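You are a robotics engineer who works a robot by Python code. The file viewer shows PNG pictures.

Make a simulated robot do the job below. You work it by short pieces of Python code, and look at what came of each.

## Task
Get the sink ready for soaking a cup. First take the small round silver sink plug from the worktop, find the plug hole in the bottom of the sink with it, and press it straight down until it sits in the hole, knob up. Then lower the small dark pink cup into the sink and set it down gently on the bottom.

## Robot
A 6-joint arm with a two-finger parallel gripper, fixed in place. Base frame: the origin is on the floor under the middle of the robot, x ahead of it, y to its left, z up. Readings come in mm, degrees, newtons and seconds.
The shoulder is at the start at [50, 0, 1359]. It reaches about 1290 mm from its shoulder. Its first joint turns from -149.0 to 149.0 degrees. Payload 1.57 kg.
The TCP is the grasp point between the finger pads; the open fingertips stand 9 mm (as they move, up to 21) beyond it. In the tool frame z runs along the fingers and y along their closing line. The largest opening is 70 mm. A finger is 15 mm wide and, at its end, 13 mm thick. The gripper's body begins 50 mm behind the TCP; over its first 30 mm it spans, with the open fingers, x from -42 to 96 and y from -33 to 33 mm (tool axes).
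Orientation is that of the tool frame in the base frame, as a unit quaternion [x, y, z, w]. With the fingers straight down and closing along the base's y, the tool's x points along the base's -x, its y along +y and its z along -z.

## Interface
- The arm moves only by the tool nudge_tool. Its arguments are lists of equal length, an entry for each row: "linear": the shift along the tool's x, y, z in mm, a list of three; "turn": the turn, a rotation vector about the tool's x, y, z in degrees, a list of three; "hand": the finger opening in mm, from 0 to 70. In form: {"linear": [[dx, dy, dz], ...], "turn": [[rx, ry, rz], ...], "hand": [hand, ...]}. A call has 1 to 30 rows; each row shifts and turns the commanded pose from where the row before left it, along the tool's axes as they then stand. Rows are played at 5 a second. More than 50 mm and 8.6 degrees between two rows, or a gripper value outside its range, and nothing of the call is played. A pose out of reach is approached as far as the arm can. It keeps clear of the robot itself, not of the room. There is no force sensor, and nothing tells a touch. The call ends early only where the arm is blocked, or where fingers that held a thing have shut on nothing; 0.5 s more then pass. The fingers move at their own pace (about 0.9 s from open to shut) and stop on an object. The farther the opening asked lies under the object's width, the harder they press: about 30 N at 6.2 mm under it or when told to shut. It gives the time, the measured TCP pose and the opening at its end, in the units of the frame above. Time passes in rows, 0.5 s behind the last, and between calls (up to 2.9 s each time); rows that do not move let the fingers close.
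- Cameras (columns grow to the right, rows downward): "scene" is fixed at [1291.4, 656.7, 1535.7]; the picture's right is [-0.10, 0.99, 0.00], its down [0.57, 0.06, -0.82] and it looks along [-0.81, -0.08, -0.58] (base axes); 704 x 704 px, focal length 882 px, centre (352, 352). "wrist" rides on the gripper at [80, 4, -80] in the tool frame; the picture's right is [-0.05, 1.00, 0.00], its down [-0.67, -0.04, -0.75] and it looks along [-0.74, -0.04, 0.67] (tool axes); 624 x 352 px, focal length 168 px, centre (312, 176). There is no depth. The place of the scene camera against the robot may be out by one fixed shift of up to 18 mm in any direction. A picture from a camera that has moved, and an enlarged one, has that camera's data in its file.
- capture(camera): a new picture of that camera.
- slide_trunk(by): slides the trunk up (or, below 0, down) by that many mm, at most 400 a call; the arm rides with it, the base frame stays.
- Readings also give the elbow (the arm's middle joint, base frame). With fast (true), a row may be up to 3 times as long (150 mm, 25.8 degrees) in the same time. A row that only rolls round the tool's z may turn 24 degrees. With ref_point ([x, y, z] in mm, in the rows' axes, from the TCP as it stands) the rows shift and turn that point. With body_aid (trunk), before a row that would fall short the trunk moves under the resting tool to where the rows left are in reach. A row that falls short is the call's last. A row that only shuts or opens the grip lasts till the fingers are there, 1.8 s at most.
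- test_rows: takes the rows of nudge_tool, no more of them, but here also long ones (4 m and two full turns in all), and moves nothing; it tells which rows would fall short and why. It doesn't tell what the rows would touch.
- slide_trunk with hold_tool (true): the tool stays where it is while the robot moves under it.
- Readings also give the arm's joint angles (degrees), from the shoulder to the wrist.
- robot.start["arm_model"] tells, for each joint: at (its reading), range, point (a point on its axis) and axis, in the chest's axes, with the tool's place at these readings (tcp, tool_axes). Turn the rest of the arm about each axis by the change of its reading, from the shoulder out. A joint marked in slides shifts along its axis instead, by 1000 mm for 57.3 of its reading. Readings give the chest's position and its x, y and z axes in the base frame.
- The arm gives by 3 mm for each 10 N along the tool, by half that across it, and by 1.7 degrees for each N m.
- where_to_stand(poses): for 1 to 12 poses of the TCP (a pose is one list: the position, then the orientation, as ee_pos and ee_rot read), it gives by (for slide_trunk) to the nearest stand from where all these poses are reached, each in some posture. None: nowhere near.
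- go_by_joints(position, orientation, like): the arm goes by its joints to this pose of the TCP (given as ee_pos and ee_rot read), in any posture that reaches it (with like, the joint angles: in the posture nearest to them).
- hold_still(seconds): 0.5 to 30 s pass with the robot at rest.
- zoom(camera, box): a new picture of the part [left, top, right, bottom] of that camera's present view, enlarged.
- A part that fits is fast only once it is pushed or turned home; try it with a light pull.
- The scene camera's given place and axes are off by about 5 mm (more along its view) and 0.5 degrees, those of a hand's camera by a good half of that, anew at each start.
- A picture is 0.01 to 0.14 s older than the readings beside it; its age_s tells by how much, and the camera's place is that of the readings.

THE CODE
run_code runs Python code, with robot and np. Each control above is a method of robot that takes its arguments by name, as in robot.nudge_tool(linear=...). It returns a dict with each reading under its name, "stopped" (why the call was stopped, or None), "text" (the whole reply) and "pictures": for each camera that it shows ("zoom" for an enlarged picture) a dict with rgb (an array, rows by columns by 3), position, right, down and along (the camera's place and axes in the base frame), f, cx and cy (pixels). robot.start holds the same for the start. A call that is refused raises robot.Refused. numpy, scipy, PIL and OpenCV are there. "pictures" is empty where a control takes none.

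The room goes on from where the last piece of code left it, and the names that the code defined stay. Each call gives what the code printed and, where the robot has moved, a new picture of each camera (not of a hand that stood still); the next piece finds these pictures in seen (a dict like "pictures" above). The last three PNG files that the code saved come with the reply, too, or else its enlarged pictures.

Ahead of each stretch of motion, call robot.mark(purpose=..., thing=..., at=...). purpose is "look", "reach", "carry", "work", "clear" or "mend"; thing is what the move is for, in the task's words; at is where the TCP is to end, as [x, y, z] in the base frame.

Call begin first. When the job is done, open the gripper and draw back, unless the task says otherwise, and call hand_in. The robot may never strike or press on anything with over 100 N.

Request:
begin()

```text
The code runs in /workdir/runs/start0.
time_s: 0.0
ee_pos: [442.3, 408.0, 1171.5]
ee_rot: [0.0, 1.0, 0.0, 0.001]
finger_gap: 69.9
joint angles: [-46.1, 0.0, 2.5, 2.5, 0.0, -90.0, 46.1]
elbow: [375.4, 334.8, 1359.3]
trunk travel left (down, up): [-854.0, 116.0]
chest position: [0.7, 0.3, 1360.2]
chest axes: [[1.0, 0.0004, 0.0], [-0.0004, 1.0, -0.0001], [0.0, 0.0001, 1.0]]
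at 0 s; pictures: scene, wrist
```

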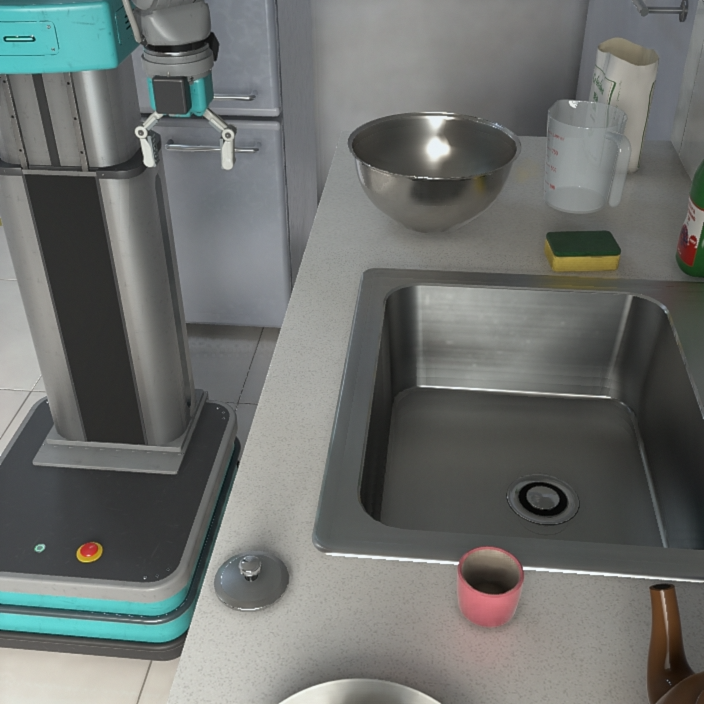

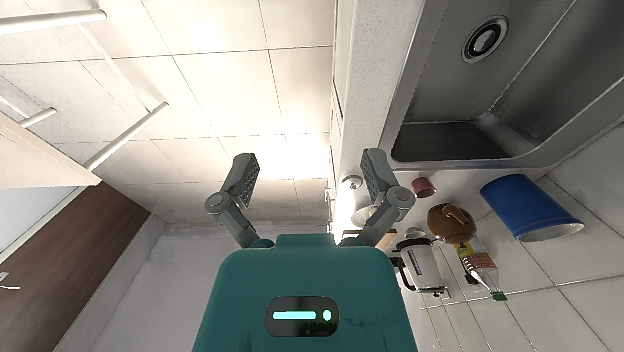

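```python
import json
s=robot.start
for k,v in s.items():
    if k not in('pictures',): print(k, v)
for k,p in s['pictures'].items():
    print(k,{a:b for a,b in p.items() if a!='rgb'})
z1=robot.zoom(camera='scene',box=[192,520,312,640])
z2=robot.zoom(camera='scene',box=[483,440,603,560])
z3=robot.zoom(camera='scene',box=[430,527,550,647])
print({a:b for a,b in z1['pictures']['zoom'].items() if a!='rgb'}, z1['pictures']['zoom']['rgb'].shape)
```

```text
stopped None
text time_s: 0.0
ee_pos: [442.3, 408.0, 1171.5]
ee_rot: [0.0, 1.0, 0.0, 0.001]
finger_gap: 69.9
joint angles: [-46.1, 0.0, 2.5, 2.5, 0.0, -90.0, 46.1]
elbow: [375.4, 334.8, 1359.3]
trunk travel left (down, up): [-854.0, 116.0]
chest position: [0.7, 0.3, 1360.2]
chest axes: [[1.0, 0.0004, 0.0], [-0.0004, 1.0, -0.0001], [0.0, 0.0001, 1.0]]
time_s 0.0
ee_pos [442.3, 408.0, 1171.5]
ee_rot [0.0, 1.0, 0.0, 0.001]
finger_gap 69.9
joint angles [-46.1, 0.0, 2.5, 2.5, 0.0, -90.0, 46.1]
elbow [375.4, 334.8, 1359.3]
trunk travel left (down, up) [-854.0, 116.0]
chest position [0.7, 0.3, 1360.2]
chest axes [[1.0, 0.0004, 0.0], [-0.0004, 1.0, -0.0001], [0.0, 0.0001, 1.0]]
arm_model {'at': [-46.13, 0.0, 2.47, 2.47, -0.02, -89.97, 46.12], 'range': [[-147.0, 147.0], [0.0, 0.0], [0.0, 18.0], [0.0, 18.0], [-164.0, 164.0], [-115.0, 115.0], [-172.0, 172.0]], 'point': [[50.0, -0.1, -109.8], [50.0, -0.1, 0.2], [329.3, 290.5, 0.2], [373.0, 336.0, 0.2], [373.0, 336.0, 0.2], [442.3, 408.1, 0.2], [442.4, 408.1, -64.8]], 'axis': [[0.0, 0.0001, -1.0], [0.0, 0.0, 0.0], [0.693, 0.721, 0.0001], [0.693, 0.721, 0.0001], [0.693, 0.721, 0.0001], [0.721, -0.693, 0.0003], [0.0005, 0.0002, -1.0]], 'slides': [False, False, True, True, False, False, False], 'tcp': [442.4, 408.1, -185.9], 'tool_axes': [[-1.0, -0.0003, -0.0005], [-0.0003, 1.0, 0.0002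], [0.0005, 0.0002, -1.0]]}
scene {'position': array([1291.4,  656.7, 1535.7]), 'right': array([-0.103 ,  0.9947,  0.    ]), 'down': array([ 0.5733,  0.0594, -0.8172]), 'along': array([-0.8128, -0.0842, -0.5764]), 'f': 882.4, 'cx': 352.0, 'cy': 352.0, 'age_s': 0.098}
wrist {'position': array([ 361.9,  413.4, 1251.6]), 'right': array([0.0525, 0.9986, 0.    ]), 'down': array([ 0.6666, -0.0351,  0.7446]), 'along': array([ 0.7436, -0.0391, -0.6675]), 'f': 167.9, 'cx': 312.0, 'cy': 176.0, 'age_s': 0.048}
{'position': array([1291.4,  656.7, 1535.7]), 'right': array([-0.103 ,  0.9947,  0.    ]), 'down': array([ 0.5733,  0.0594, -0.8172]), 'along': array([-0.8128, -0.0842, -0.5764]), 'f': 5176.6, 'cx': 938.7, 'cy': -985.6, 'age_s': 0.098} (704, 704, 3)
at 0 s; pictures: 002_zoom.png, 003_zoom.png, 004_zoom.png
```

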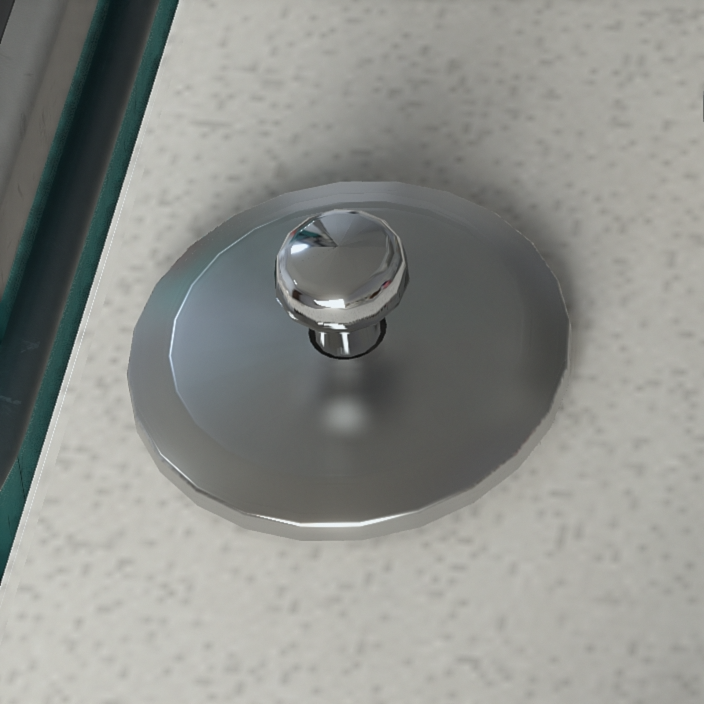

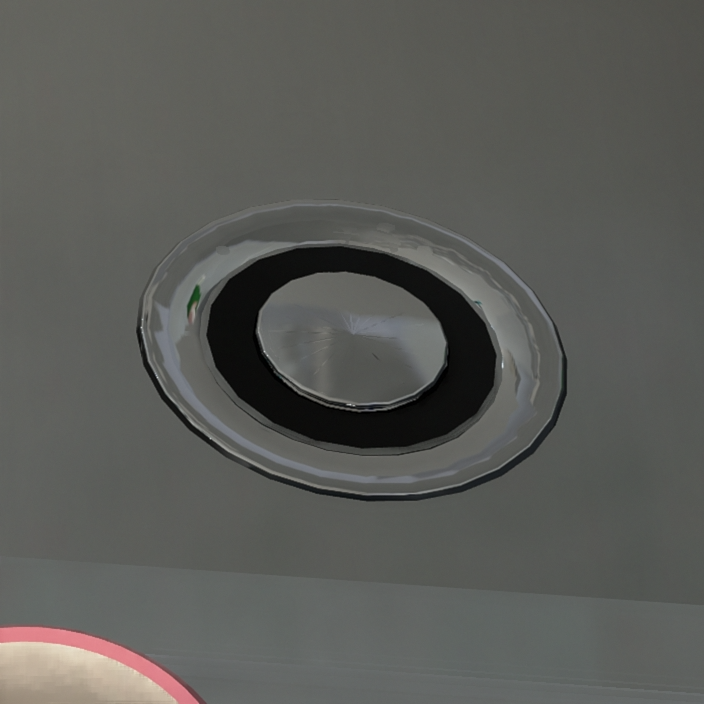

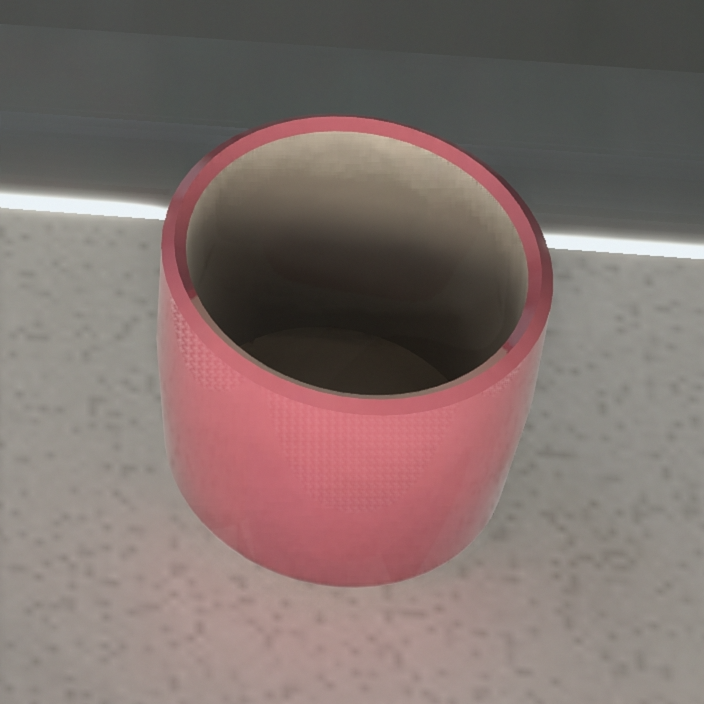

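```python
w1=robot.zoom(camera='wrist',box=[325,160,445,240])
w2=robot.zoom(camera='wrist',box=[440,0,540,80])
w3=robot.zoom(camera='wrist',box=[320,100,624,330])
for w in (w1,w2,w3): print({a:b for a,b in w['pictures']['zoom'].items() if a!='rgb'}, w['pictures']['zoom']['rgb'].shape)
```

```text
{'position': array([ 361.9,  413.4, 1251.6]), 'right': array([0.0525, 0.9986, 0.    ]), 'down': array([ 0.6666, -0.0351,  0.7446]), 'along': array([ 0.7436, -0.0391, -0.6675]), 'f': 738.9, 'cx': -9.2, 'cy': 70.4, 'age_s': 0.048} (352, 624, 3)
{'position': array([ 361.9,  413.4, 1251.6]), 'right': array([0.0525, 0.9986, 0.    ]), 'down': array([ 0.6666, -0.0351,  0.7446]), 'along': array([ 0.7436, -0.0391, -0.6675]), 'f': 738.9, 'cx': -471.2, 'cy': 774.4, 'age_s': 0.048} (352, 624, 3)
{'position': array([ 361.9,  413.4, 1251.6]), 'right': array([0.0525, 0.9986, 0.    ]), 'down': array([ 0.6666, -0.0351,  0.7446]), 'along': array([ 0.7436, -0.0391, -0.6675]), 'f': 257.0, 'cx': 146.5, 'cy': 116.3, 'age_s': 0.048} (352, 624, 3)
at 0 s; pictures: 005_zoom.png, 006_zoom.png, 007_zoom.png
```

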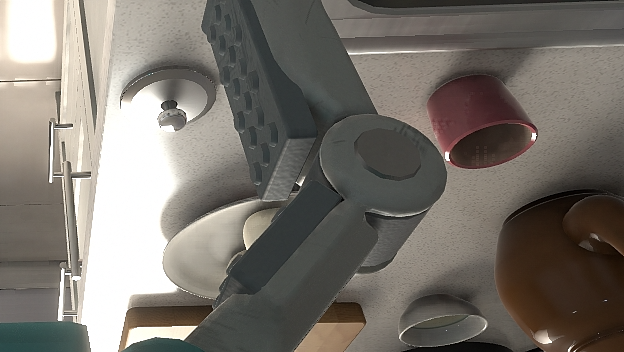

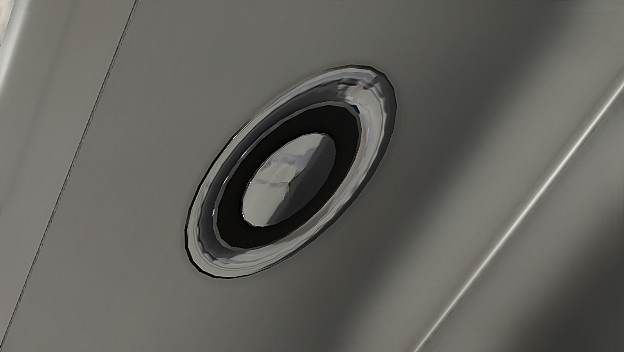

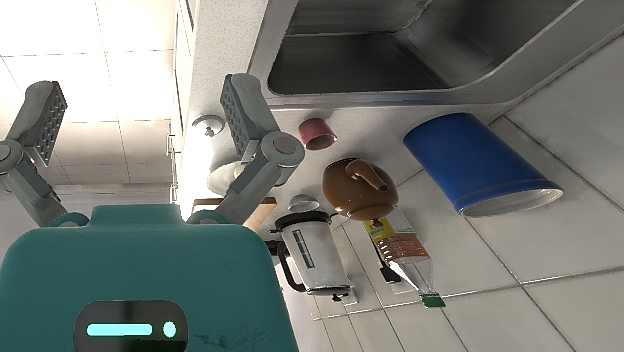

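```python
from scipy.spatial.transform import Rotation as R
from scipy.optimize import least_squares
import cv2
from PIL import Image
np.set_printoptions(precision=2,suppress=True)
def P(r): return r['pictures'].get('zoom') or list(r['pictures'].values())[0]
def ray(p,u,v):
    d=p['along']+p['right']*(u-p['cx'])/p['f']+p['down']*(v-p['cy'])/p['f']
    return np.array(p['position'],float), d/np.linalg.norm(d)
def proj(p,X):
    d=np.asarray(X,float)-p['position']; z=d@p['along']
    return np.stack([p['cx']+p['f']*(d@p['right'])/z, p['cy']+p['f']*(d@p['down'])/z],-1)
def onz(p,u,v,z):
    o,d=ray(p,u,v); return o+d*(z-o[2])/d[2]
def tri(*rs):
    A=np.zeros((3,3));b=np.zeros(3)
    for o,d in rs:
        M=np.eye(3)-np.outer(d,d);A+=M;b+=M@o
    X=np.linalg.solve(A,b)
    return X,[np.linalg.norm(np.cross(X-o,d)) for o,d in rs]
Z1,Z2,Z3,W1,W2,W3=[P(a) for a in (z1,z2,z3,w1,w2,w3)]
S0=s['pictures']['scene'];W0=s['pictures']['wrist']
print('knob',tri(ray(Z1,340,255),ray(W1,172,122)))
print('stem base',tri(ray(Z1,347,335),ray(W1,169,104)))
print('drain',tri(ray(Z2,352,349),ray(W2,289,175)))
print('cup top',tri(ray(Z3,357,264),ray(W1,491,145)))
zz=robot.zoom(camera='scene',box=[120,60,260,200]); Z4=P(zz)
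zz=robot.zoom(camera='scene',box=[300,250,704,654]); Z5=P(zz)
print(proj(S0,[[442.3,408-35,1171.5],[442.3,408+35,1171.5],[442.3,408,1171.5]]))
print(proj(Z4,[[442.3,408-35,1171.5-9],[442.3,408+35,1171.5-9],[442.3,408,1171.5]]))
```

```text
knob (array([775.06, 515.38, 935.45]), [np.float64(2.5570128381195136), np.float64(2.5570128381194066)])
stem base (array([775.95, 515.81, 918.67]), [np.float64(2.8553842674677257), np.float64(2.85538426746764)])
drain (array([465.67, 816.58, 742.34]), [np.float64(3.4054510506011355), np.float64(3.4054510506015436)])
cup top (array([781.12, 723.85, 957.78]), [np.float64(2.9206305480892314), np.float64(2.9206305480892496)])
[[166.02 155.25]
 [231.75 157.98]
 [198.78 156.61]]
[[236.63 519.6 ]
 [565.33 533.53]
 [396.14 485.81]]
at 0 s; pictures: 008_zoom.png, 009_zoom.png
```

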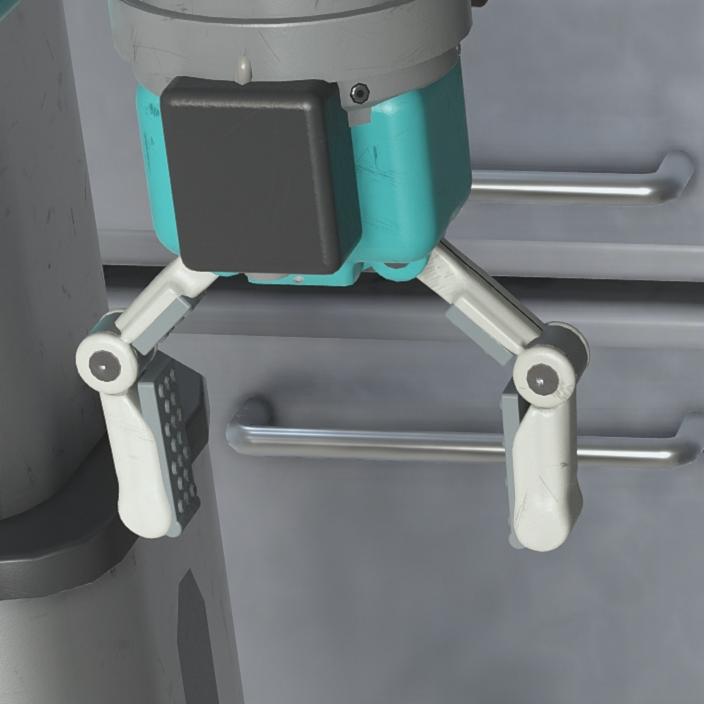

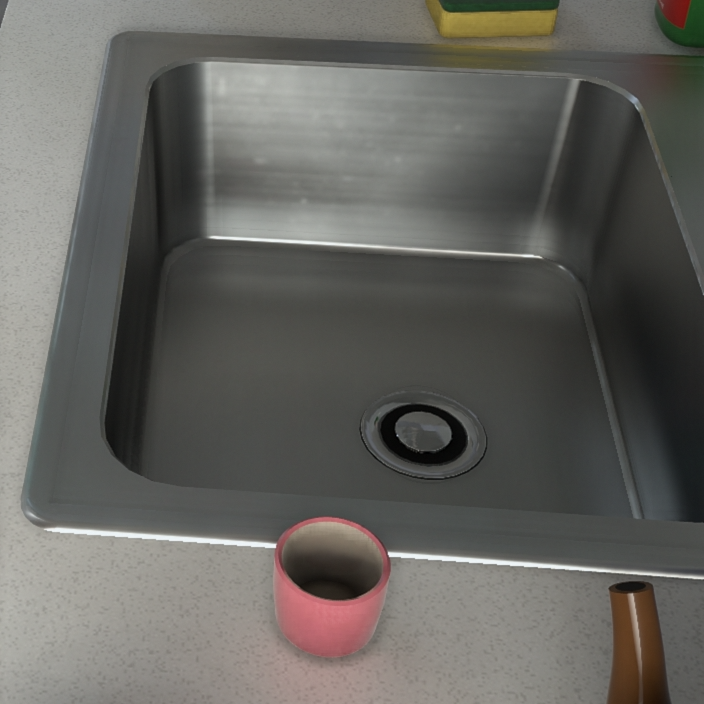

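```python
for lin in ([0,0,30],[0,0,60],[0,0,150],[-333,110,0],[-333,110,200],[0,0,-60]):
    r=robot.test_rows(linear=[lin],turn=[[0,0,0]],hand=[70]); print(lin, r['text'])
print(robot.where_to_stand(poses=[[775,518,930,0,1,0,0]])['text'])
print(robot.where_to_stand(poses=[[466,820,765,0,1,0,0]])['text'])
print(robot.where_to_stand(poses=[[775,518,930,0,1,0,0],[775,518,990,0,1,0,0]])['text'])
for n,(u,v) in dict(a=(148,85),b=(200,62),c=(600,80),d=(645,115),e=(704,295),f=(104,430),g=(150,480),h=(700,522),o1=(115,32),o2=(25,520)).items():
    print(n,onz(Z5,u,v,908))
for n,(u,v) in dict(a=(200,240),b=(545,258),c=(585,295),d=(638,515),e=(165,270)).items():
    print(n,onz(Z5,u,v,745))
zz=robot.zoom(camera='scene',box=[0,0,260,260])
```

```text
[0, 0, 30] would fall short: row 1 (row 1: the arm can't take that pose from this posture; short by 30.0 mm and 0.0 degrees; no clear posture reaches the last pose from here; with body_aid the robot looks for a place from which the rows are in reach)
[0, 0, 60] would fall short: row 1 (row 1: the arm can't take that pose from this posture; short by 60.0 mm and 0.0 degrees; no clear posture reaches the last pose from here; with body_aid the robot looks for a place from which the rows are in reach)
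[0, 0, 150] would fall short: row 1 (row 1: the arm can't take that pose from this posture; short by 149.0 mm and 0.0 degrees; the last pose is in reach with the trunk moved by -150.0 mm; with body_aid the robot looks for a place from which the rows are in reach)
[-333, 110, 0] every row is in reach
[-333, 110, 200] would fall short: row 1 (row 1: the arm can't take that pose from this posture; short by 401.0 mm and 0.0 degrees; the last pose is in reach with the trunk moved by -200.0 mm; with body_aid the robot looks for a place from which the rows are in reach)
[0, 0, -60] would fall short: row 1 (row 1: the arm can't take that pose from this posture; short by 60.0 mm and 0.0 degrees; no clear posture reaches the last pose from here; with body_aid the robot looks for a place from which the rows are in reach)
by: None
by: None
by: None
a [277.79 596.39 908.  ]
b [239.03 634.88 908.  ]
c [234.19 945.81 908.  ]
d [282.   971.12 908.  ]
e [495.25 968.37 908.  ]
f [655.63 598.58 908.  ]
g [691.8  627.66 908.  ]
h [691.92 923.96 908.  ]
o1 [198.49 563.55 908.  ]
o2 [727.89 562.82 908.  ]
a [257.61 642.4  745.  ]
b [252.64 928.57 745.  ]
c [298.38 954.   745.  ]
d [534.14 952.77 745.  ]
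e [301.07 615.61 745.  ]
at 0 s; pictures: scene, wrist, 019_zoom.png
```

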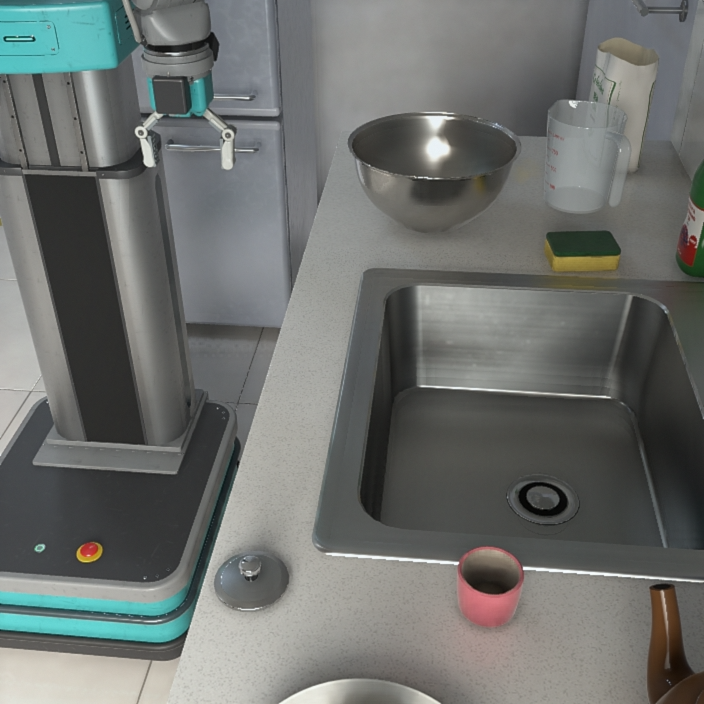

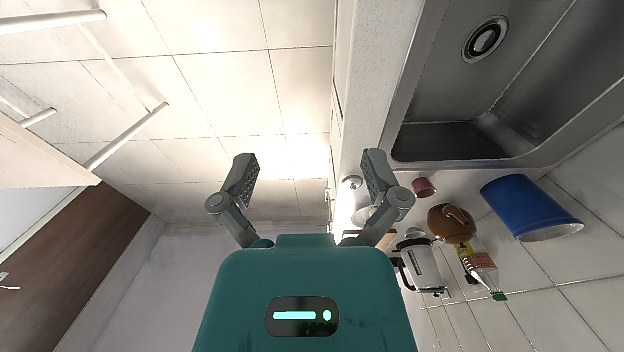

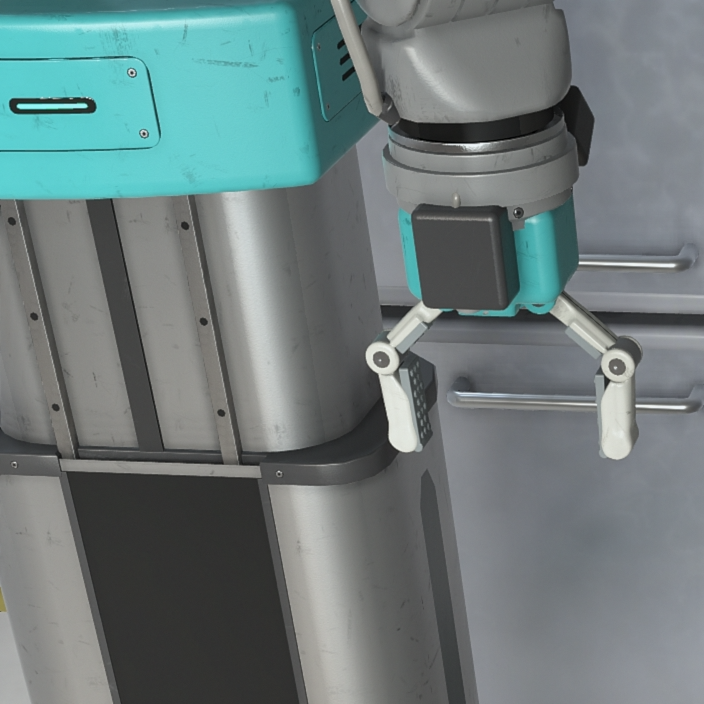

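```python
for lin in ([0,0,1],[0,0,3],[0,0,5],[0,0,10],[0,0,20],[0,0,-10],[0,0,50],[0,0,100]):
    r=robot.test_rows(linear=[lin],turn=[[0,0,0]],hand=[70]); print(lin, r['text'])
print(r.keys())
for z in (921.5,971.5,771.5,746.5):
    print(z,robot.where_to_stand(poses=[[775,518,z,0,1,0,0]])['text'],robot.where_to_stand(poses=[[466,820,z,0,1,0,0]])['text'])
zz=robot.zoom(camera='wrist',box=[335,168,369,196]); W4=P(zz)
zz=robot.zoom(camera='wrist',box=[455,10,515,68]); W5=P(zz)
zz=robot.zoom(camera='wrist',box=[200,130,420,260]); W6=P(zz)
```

```text
[0, 0, 1] every row is in reach
[0, 0, 3] every row is in reach
[0, 0, 5] would fall short: row 1 (row 1: the arm can't take that pose from this posture; short by 5.0 mm and 0.0 degrees; no clear posture reaches the last pose from here; with body_aid the robot looks for a place from which the rows are in reach)
[0, 0, 10] would fall short: row 1 (row 1: the arm can't take that pose from this posture; short by 10.0 mm and 0.0 degrees; no clear posture reaches the last pose from here; with body_aid the robot looks for a place from which the rows are in reach)
[0, 0, 20] would fall short: row 1 (row 1: the arm can't take that pose from this posture; short by 20.0 mm and 0.0 degrees; no clear posture reaches the last pose from here; with body_aid the robot looks for a place from which the rows are in reach)
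[0, 0, -10] would fall short: row 1 (row 1: the arm can't take that pose from this posture; short by 10.0 mm and 0.0 degrees; no clear posture reaches the last pose from here; with body_aid the robot looks for a place from which the rows are in reach)
[0, 0, 50] would fall short: row 1 (row 1: the arm can't take that pose from this posture; short by 49.0 mm and 0.0 degrees; the last pose is in reach with the trunk moved by -50.0 mm; with body_aid the robot looks for a place from which the rows are in reach)
[0, 0, 100] would fall short: row 1 (row 1: the arm can't take that pose from this posture; short by 99.0 mm and 0.0 degrees; the last pose is in reach with the trunk moved by -100.0 mm; with body_aid the robot looks for a place from which the rows are in reach)
dict_keys(['stopped', 'text', 'would fall short', 'pictures'])
921.5 by: None by: None
971.5 by: -200.0 by: -200.0
771.5 by: -400.0 by: -400.0
746.5 by: None by: None
at 0 s; pictures: scene, wrist, 037_zoom.png, 038_zoom.png, 039_zoom.png
```

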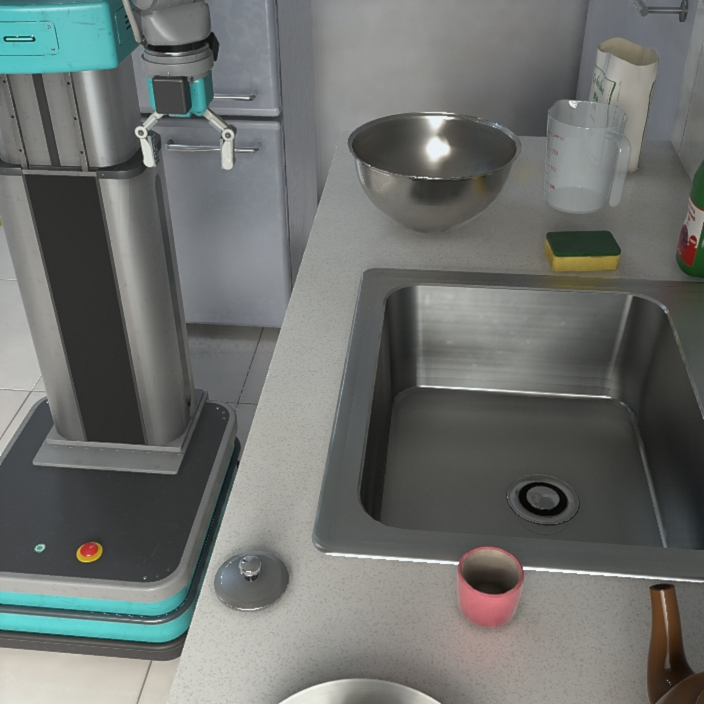

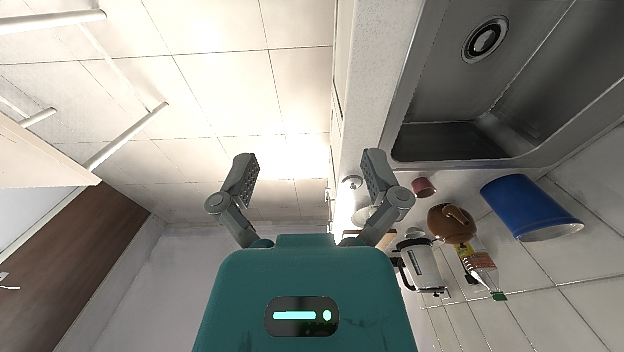

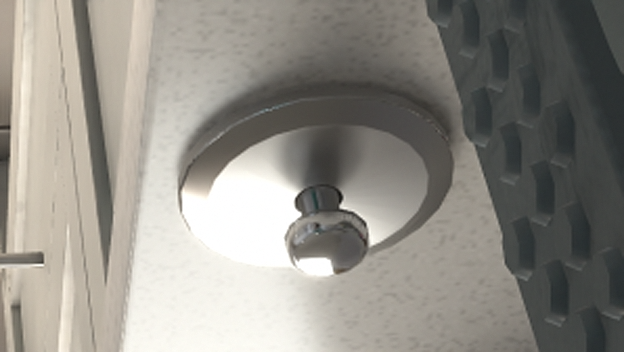

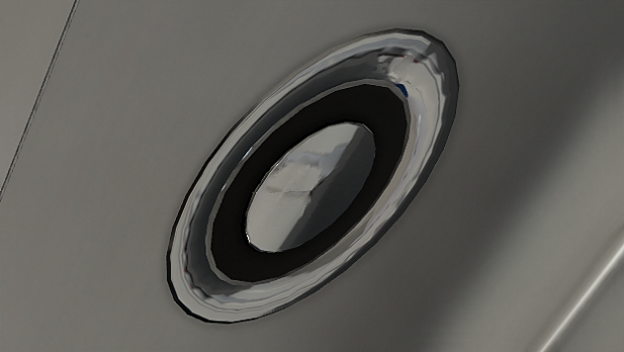

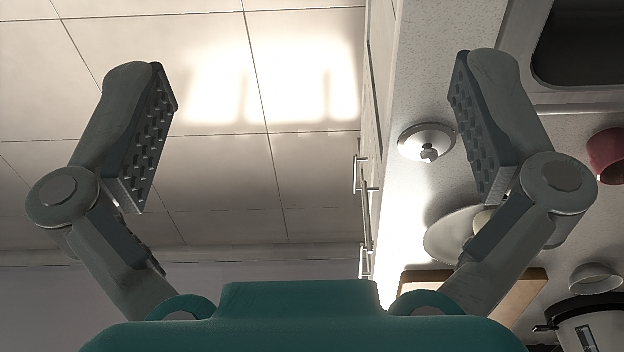

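```python
def shifted(p,d):
    q=dict(p);q['position']=p['position']+d;return q
for sh in (8,11,13):
    d=S0['right']*sh
    print(sh)
    print('knob',tri(ray(shifted(Z1,d),340,255),ray(W4,327,250)))
    print('stem base',tri(ray(shifted(Z1,d),347,332),ray(W4,319,198)))
    print('disc',tri(ray(shifted(Z1,d),349,354),ray(W4,316,181)))
    print('drain',tri(ray(shifted(Z2,d),352,349),ray(W5,313,175)))
    print('cup top',tri(ray(shifted(Z3,d),357,264),ray(W1,491,145)))
# wrist: predicted pad tip corners
print(proj(W6,[[442.3-7.5,408-35,1162.5],[442.3+7.5,408-35,1162.5],[442.3-7.5,408+35,1162.5],[442.3+7.5,408+35,1162.5]]))
```

```text
8
knob (array([775.03, 519.43, 935.25]), [np.float64(1.4210582498646316), np.float64(1.4210582498644824)])
stem base (array([775.5 , 519.85, 918.65]), [np.float64(1.0578698355553986), np.float64(1.057869835555741)])
disc (array([775.25, 519.84, 913.37]), [np.float64(0.9789219850553177), np.float64(0.9789219850552685)])
drain (array([463.84, 822.69, 738.72]), [np.float64(0.4404110539746504), np.float64(0.44041105397434066)])
cup top (array([782.44, 728.73, 957.41]), [np.float64(0.5876136275040956), np.float64(0.587613627504174)])
11
knob (array([774.91, 520.93, 935.04]), [np.float64(2.9031453220658605), np.float64(2.903145322065821)])
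stem base (array([775.37, 521.35, 918.43]), [np.float64(2.5397230741123717), np.float64(2.539723074112397)])
disc (array([775.12, 521.33, 913.15]), [np.float64(2.46072355591559), np.float64(2.460723555915581)])
drain (array([463.7 , 824.82, 737.83]), [np.float64(0.7510520701841641), np.float64(0.7510520701843458)])
cup top (array([782.94, 730.55, 957.27]), [np.float64(1.903205193351689), np.float64(1.9032051933516532)])
13
knob (array([774.82, 521.92, 934.9 ]), [np.float64(3.8912033702001056), np.float64(3.8912033701999786)])
stem base (array([775.28, 522.34, 918.28]), [np.float64(3.5276252331502294), np.float64(3.5276252331502964)])
disc (array([775.04, 522.33, 913.  ]), [np.float64(3.448591269822454), np.float64(3.4485912698224284)])
drain (array([463.61, 826.24, 737.23]), [np.float64(1.5453608196232076), np.float64(1.5453608196235902)])
cup top (array([783.27, 731.77, 957.17]), [np.float64(2.780266237250014), np.float64(2.780266237250048)])
[[173.35  60.18]
 [188.89 101.83]
 [452.31  48.68]
 [443.04  92.29]]
at 0 s; pictures: none, as the robot has not moved
```

```python
last=robot.start
def show(r):
    global last; last=r
    print({k:r[k] for k in ('stopped','time_s','ee_pos','ee_rot','finger_gap','joint angles','chest position')})
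def xy_rows(dx,dy,h0,h1=None,step=40,nmin=2):
    h1=h0 if h1 is None else h1
    D=np.hypot(dx,dy); n=max(nmin,int(np.ceil(D*1.57/step)))
    t=np.linspace(0,1,n+1); sm=(1-np.cos(np.pi*t))/2; ds=np.diff(sm)
    return dict(linear=[[float(-dx*a),float(dy*a),0.0] for a in ds],turn=[[0,0,0]]*n,hand=[float(h0+(h1-h0)*a) for a in sm[1:]])
robot.mark(purpose='reach',thing='small round silver sink plug',at=[775,519,943])
rows=xy_rows(775-442.3,519-408,70,45)
print(robot.test_rows(**rows)['text'])
r=robot.nudge_tool(**rows); show(r)
A_pos=np.array(r['ee_pos'])
Aw=P(robot.capture(camera='wrist'))
def zoom_at(cam,X,half,ref=None):
    p=ref or P(robot.capture(camera=cam))
    if cam=='scene': p=shifted(p,S0['right']*8)
    u,v=proj(p,X); H,W=p['rgb'].shape[:2]
    hx=half*(W/H)
    box=[max(0,u-hx),max(0,v-half),min(W,u+hx),min(H,v+half)]
    return P(robot.zoom(camera=cam,box=[int(round(b)) for b in box]))
Aplug=zoom_at('wrist',[775,519,920],30,Aw); Acup=zoom_at('wrist',[782,729,935],32,Aw)
r=robot.slide_trunk(by=-175); show(r)
Bw=P(robot.capture(camera='wrist'))
Bplug=zoom_at('wrist',[775,519,945],70,Bw)
Bs=zoom_at('scene',[775,519,960],90)
```

```text
every row is in reach
{'stopped': None, 'time_s': 3.1, 'ee_pos': [775.3, 520.6, 1172.4], 'ee_rot': [-0.001, 1.0, 0.0, 0.001], 'finger_gap': 46.6, 'joint angles': [-35.7, 0.0, 11.8, 11.8, 0.0, -90.0, 35.6], 'chest position': [0.8, 0.3, 1360.2]}
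{'stopped': None, 'time_s': 5.7, 'ee_pos': [774.6, 519.8, 998.1], 'ee_rot': [-0.001, 1.0, 0.0, 0.002], 'finger_gap': 46.1, 'joint angles': [-35.7, 0.0, 11.8, 11.8, 0.0, -89.9, 35.6], 'chest position': [0.1, 0.1, 1184.0]}
at 6 s; pictures: scene, wrist, 045_zoom.png, 048_zoom.png, 050_zoom.png
```

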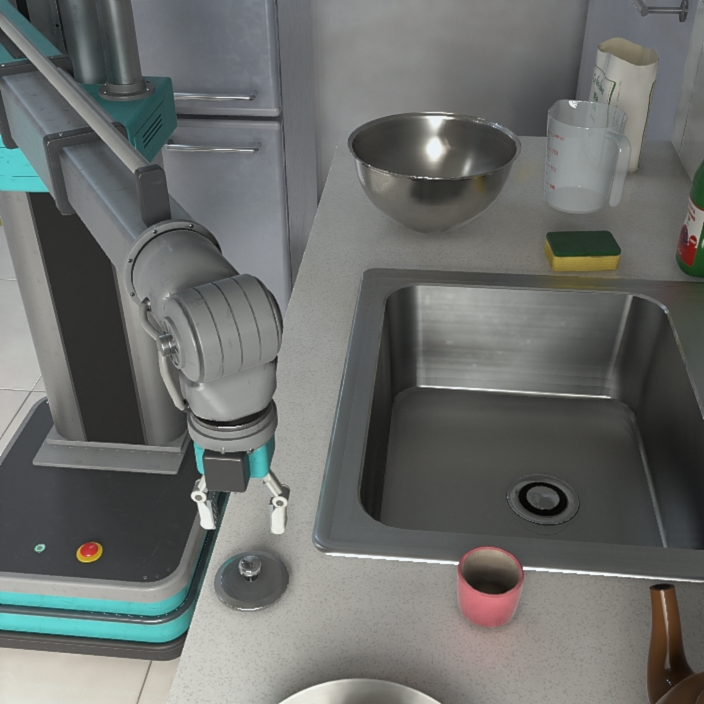

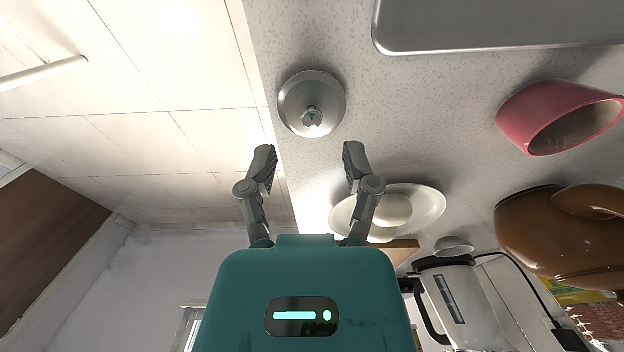

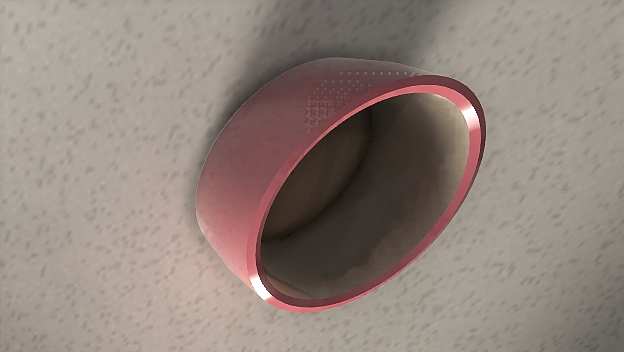

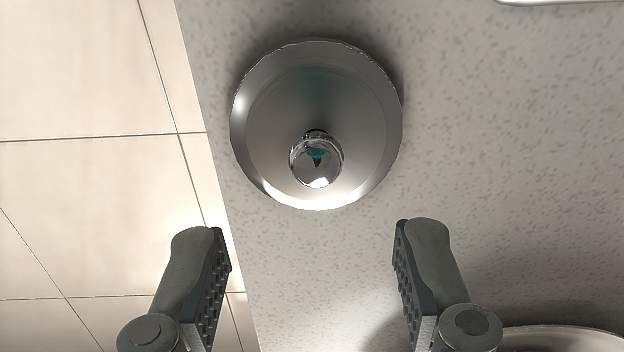

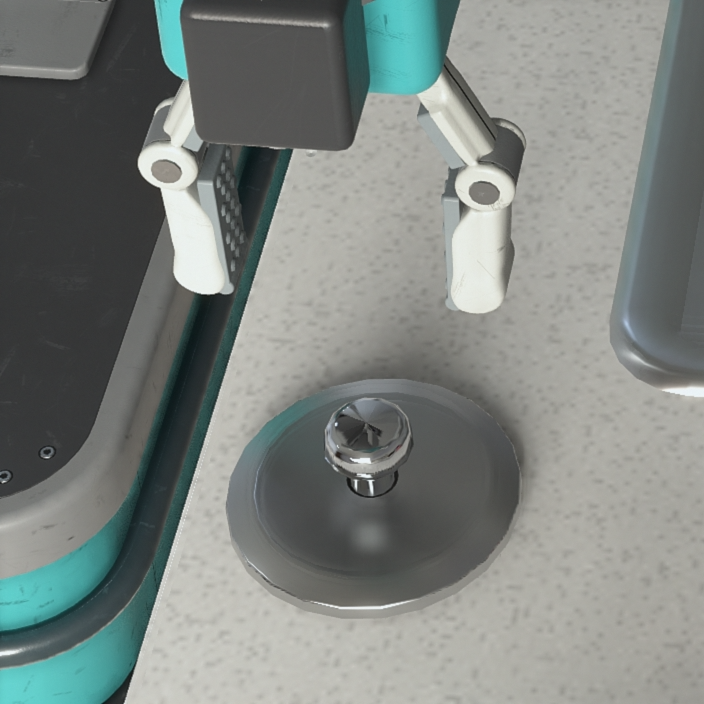

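```python
B_pos=np.array(last['ee_pos']);B_rot=np.array(last['ee_rot'])
Bplug2=P(robot.zoom(camera='wrist',box=[245,64,379,144]))
Bf=P(robot.zoom(camera='wrist',box=[225,130,395,226]))
def sv(name,*ps,scale=1):
    im=np.vstack([p['rgb'] if isinstance(p,dict) else p for p in ps]).astype(np.uint8)
    if scale!=1: im=cv2.resize(im,None,fx=scale,fy=scale,interpolation=cv2.INTER_CUBIC)
    Image.fromarray(im).save(name)
sv('a.png',Aplug,scale=2);sv('b.png',Bplug2,scale=2);sv('c.png',Bf,scale=2)
for p in (Aplug,Bplug2,Bf,Bs): print({a:b for a,b in p.items() if a!='rgb'})
```

```text
{'position': array([ 694.6,  525.5, 1251.5]), 'right': array([ 0.05,  1.  , -0.  ]), 'down': array([ 0.67, -0.03,  0.75]), 'along': array([ 0.74, -0.04, -0.67]), 'f': 985.1, 'cx': 317.9, 'cy': 856.5, 'age_s': 0.025}
{'position': array([ 696. ,  524.9, 1077.1]), 'right': array([0.05, 1.  , 0.  ]), 'down': array([ 0.67, -0.04,  0.75]), 'along': array([ 0.74, -0.04, -0.67]), 'f': 738.9, 'cx': 312.0, 'cy': 492.8, 'age_s': 0.03}
{'position': array([ 696. ,  524.9, 1077.1]), 'right': array([0.05, 1.  , 0.  ]), 'down': array([ 0.67, -0.04,  0.75]), 'along': array([ 0.74, -0.04, -0.67]), 'f': 615.7, 'cx': 319.3, 'cy': 168.7, 'age_s': 0.03}
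{'position': array([1291.4,  656.7, 1535.7]), 'right': array([-0.1 ,  0.99,  0.  ]), 'down': array([ 0.57,  0.06, -0.82]), 'along': array([-0.81, -0.08, -0.58]), 'f': 3451.1, 'cx': 766.6, 'cy': -398.9, 'age_s': 0.08}
at 6 s; pictures: a.png, b.png, c.png
```

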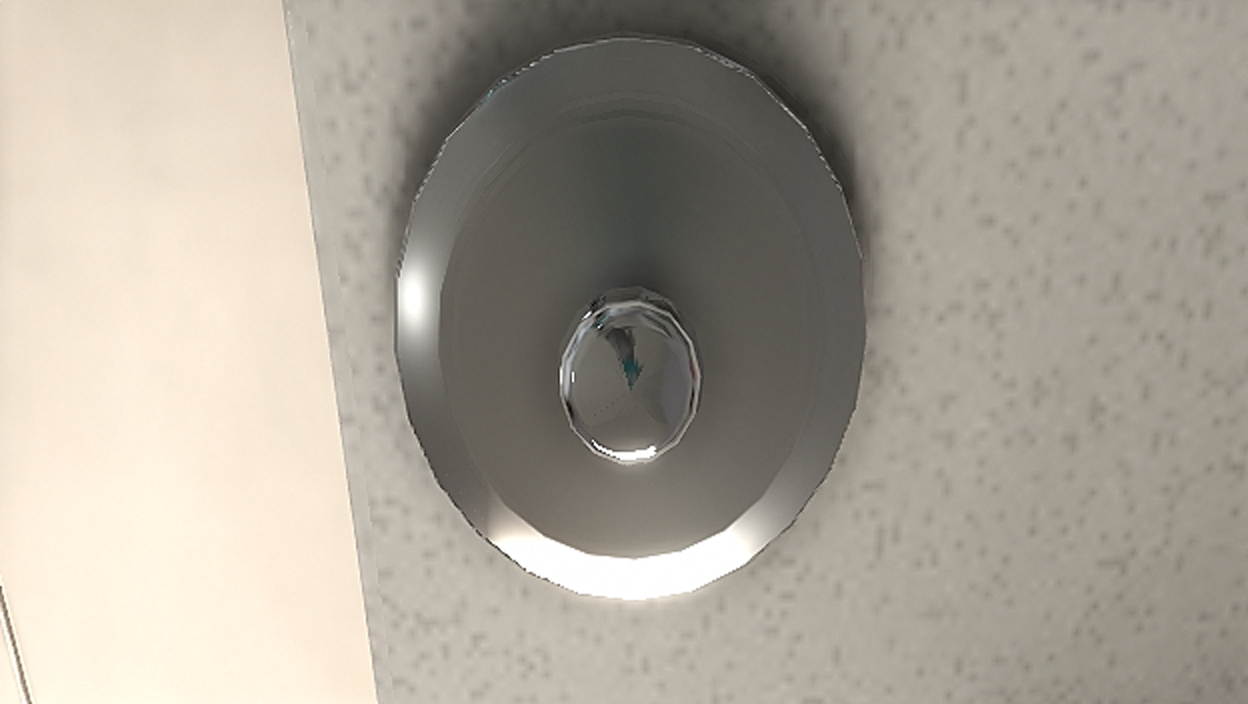

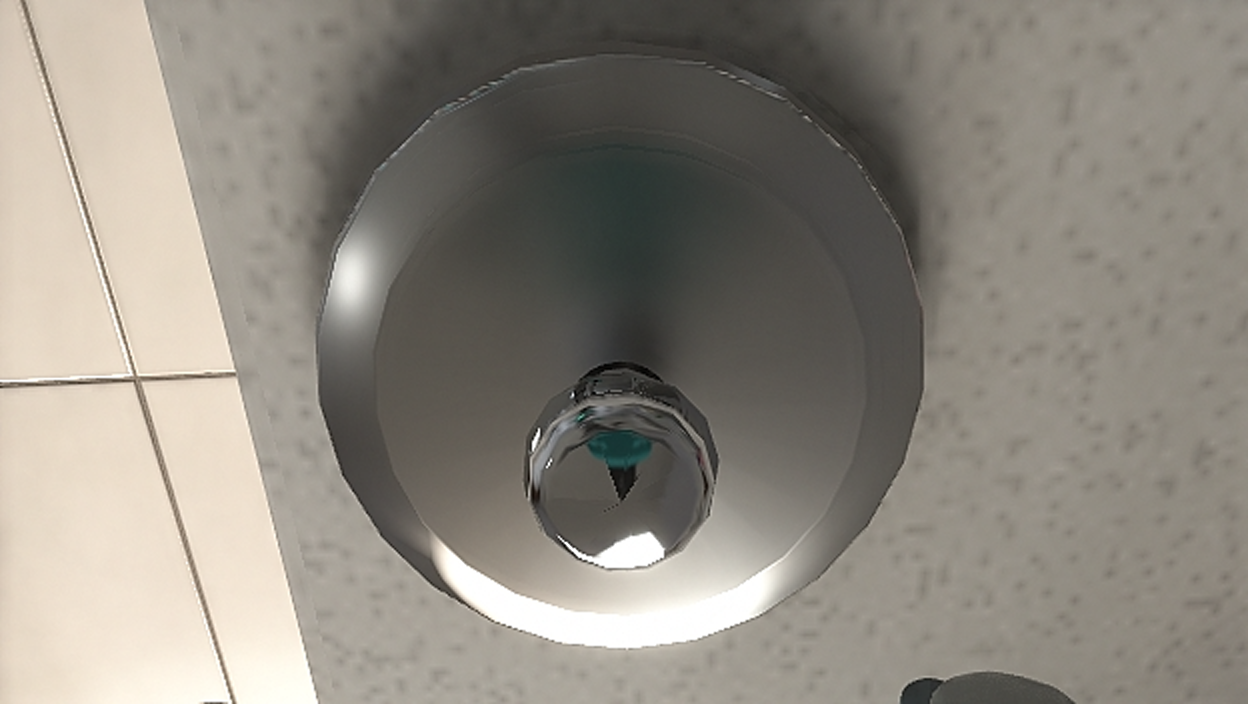

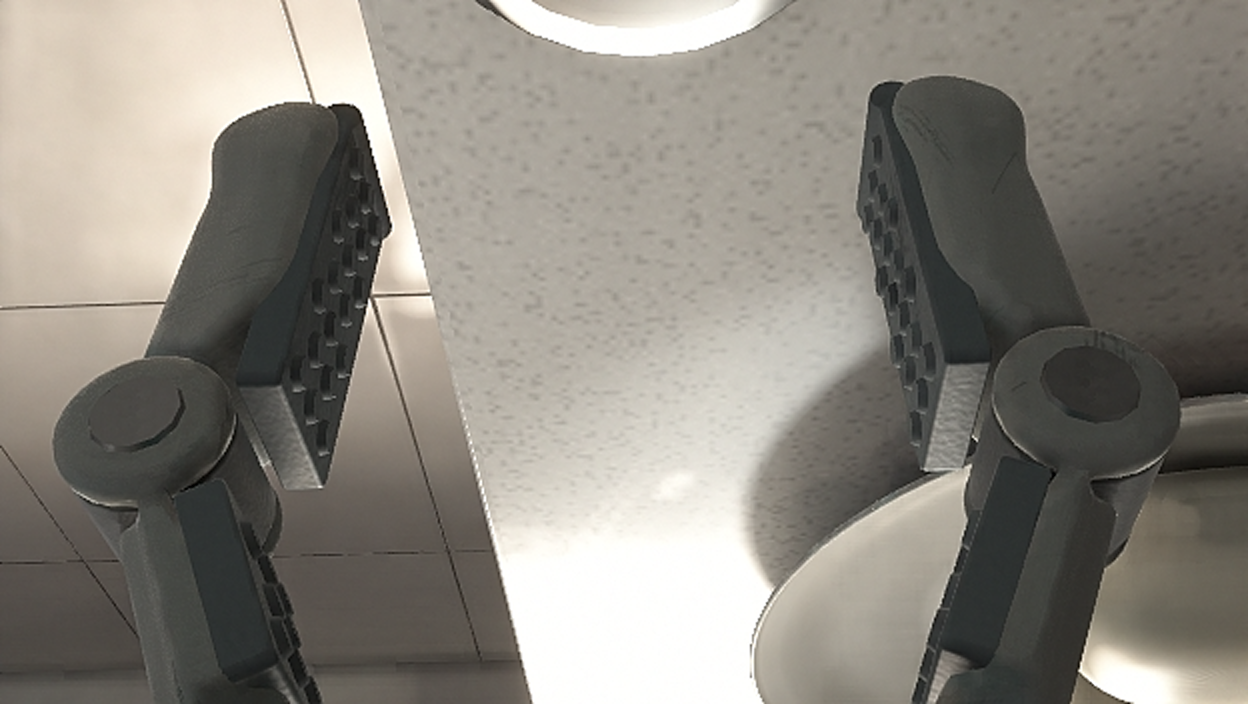

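```python
print('apex wrist only',tri(ray(Aplug,631/2,388/2),ray(Bplug2,622/2,501/2),ray(W4,328,254)))
print('apex A,B',tri(ray(Aplug,631/2,388/2),ray(Bplug2,622/2,501/2)))
def pair(p,a,b,gap):
    o,d1=ray(p,*a);o,d2=ray(p,*b)
    t,res,_,_=np.linalg.lstsq(np.c_[-d1,d2],np.array([0,gap,0]),rcond=None)
    return o+(t[0]*d1+t[1]*d2)/2, t[1]*d2-t[0]*d1
h=lambda u,v:(u/2,v/2)
for g in (46.3,47.5,48.5):
  print('gap',g)
  for n,a,b in [('top near',h(281,386),h(946,362)),('top far',h(321,487),h(922,470)),('tip near',h(357,108),h(872,88)),('tip far',h(391,228),h(857,210))]:
    m,dv=pair(Bf,a,b,g);print(n,m,m-B_pos,dv)
# knuckles: gap+k at two openings must give same x
for k in (20,22,24,26):
    m,dv=pair(Bf,h(135,420),h(1092,385),46.3+k); m0,dv0=pair(W6,(57,188),(562,176),69.9+k)
    print(k,m-Bf['position'],m0-W6['position'])
# circle fits
def circ_res(p,pts,c,r):
    X=np.array([onz(p,u,v,c[2]) for u,v in pts]); return np.hypot(X[:,0]-c[0],X[:,1]-c[1])-r
def circ_fit(obs,x0):
    f=lambda x:np.concatenate([circ_res(p,pts,x[:3],x[3]) for p,pts in obs])
    s_=least_squares(f,x0);return s_.x,np.std(s_.fun)
oa=[h(*a) for a in [(620,37),(690,44),(760,80),(810,135),(845,195),(866,330),(855,405),(798,520),(745,570),(690,594),(630,600),(570,592),(490,542),(420,440),(396,340),(410,215),(447,140),(495,90),(555,54)]]
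ob=[h(*a) for a in [(610,54),(705,62),(785,98),(855,158),(903,232),(922,310),(922,390),(903,465),(868,525),(820,577),(760,618),(695,640),(625,649),(555,640),(490,618),(430,582),(375,530),(338,470),(320,400),(318,330),(337,252),(373,177),(437,112),(520,70)]]
print(circ_fit([(Aplug,oa),(Bplug2,ob)],[775,519,913,33]))
for z in (910,913,916):
    for p,o in ((Aplug,oa),(Bplug2,ob)):
        s_=least_squares(lambda x:circ_res(p,o,[x[0],x[1],z],x[2]),[775,519,33]);print(z,s_.x,np.std(s_.fun))
# scene: knuckles & tips
for k in (22,24):
    print('scene knuckle',pair(Bs,(165,171),(484,193),46.3+k),pair(Z4,(103,366),(542,379),69.9+k))
print(B_pos)
```

```text
apex wrist only (array([776.21, 519.87, 935.97]), [np.float64(1.4201425690077754), np.float64(1.430794867867423), np.float64(1.5469419599336338)])
apex A,B (array([772.87, 520.81, 944.05]), [np.float64(0.13406723383867494), np.float64(0.1340672338386512)])
gap 46.3
top near [ 761.3   519.63 1021.98] [-13.3   -0.17  23.88] [-0.05 46.3  -0.06]
top far [ 773.66  519.45 1022.08] [-0.94 -0.35 23.98] [ 0.08 46.3   0.11]
tip near [763.87 519.19 987.45] [-10.73  -0.61 -10.65] [ 0.15 46.3   0.11]
tip far [779.05 519.14 986.95] [  4.45  -0.66 -11.15] [ 0.02 46.3   0.02]
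gap 47.5
top near [ 762.99  519.5  1020.56] [-11.61  -0.3   22.46] [-0.05 47.5  -0.06]
top far [ 775.68  519.3  1020.66] [ 1.08 -0.5  22.56] [ 0.08 47.5   0.11]
tip near [765.63 519.04 985.12] [ -8.97  -0.76 -12.98] [ 0.15 47.5   0.11]
tip far [781.2  518.99 984.62] [  6.6   -0.81 -13.48] [ 0.02 47.5   0.02]
gap 48.5
top near [ 764.4   519.38 1019.37] [-10.2   -0.42  21.27] [-0.05 48.5  -0.06]
top far [ 777.35  519.19 1019.47] [ 2.75 -0.61 21.37] [ 0.08 48.5   0.12]
tip near [767.09 518.92 983.19] [ -7.51  -0.88 -14.91] [ 0.15 48.5   0.12]
tip far [783.   518.87 982.67] [  8.4   -0.93 -15.43] [ 0.02 48.5   0.02]
20 [ 66.28  -5.56 -53.36] [ 66.76  -5.91 -46.32]
22 [ 68.28  -5.72 -54.97] [ 68.25  -6.05 -47.35]
24 [ 70.28  -5.89 -56.58] [ 69.74  -6.18 -48.38]
26 [ 72.28  -6.06 -58.19] [ 71.22  -6.31 -49.41]
(array([773.6 , 520.78, 920.71,  33.28]), np.float64(0.26389582588182536))
910 [776.04 520.55  34.53] 0.21875510754752278
910 [779.04 520.56  35.41] 0.1820234402063367
913 [775.33 520.59  34.23] 0.21683339357198728
913 [777.55 520.64  34.77] 0.17875551488845315
916 [774.61 520.63  33.92] 0.21491167959646418
916 [776.06 520.71  34.14] 0.17548758957055605
scene knuckle (array([ 780.  ,  509.91, 1016.41]), array([-0.27, 68.3 ,  0.27])) (array([ 441.8 ,  394.66, 1195.25]), array([-0.32, 91.89,  0.8 ]))
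scene knuckle (array([ 765.02,  505.62, 1001.2 ]), array([-0.28, 70.3 ,  0.28])) (array([ 423.31,  388.95, 1187.84]), array([-0.32, 93.89,  0.81]))
[774.6 519.8 998.1]
at 6 s; pictures: none, as the robot has not moved
```

```python
Bs2=P(robot.zoom(camera='scene',box=[185,475,305,595]))
sv('a.png',Bs2,scale=2)
print({a:b for a,b in Bs2.items() if a!='rgb'})
```

```text
{'position': array([1291.4,  656.7, 1535.7]), 'right': array([-0.1 ,  0.99,  0.  ]), 'down': array([ 0.57,  0.06, -0.82]), 'along': array([-0.81, -0.08, -0.58]), 'f': 5176.6, 'cx': 979.7, 'cy': -721.6, 'age_s': 0.08}
at 6 s; pictures: a.png
```

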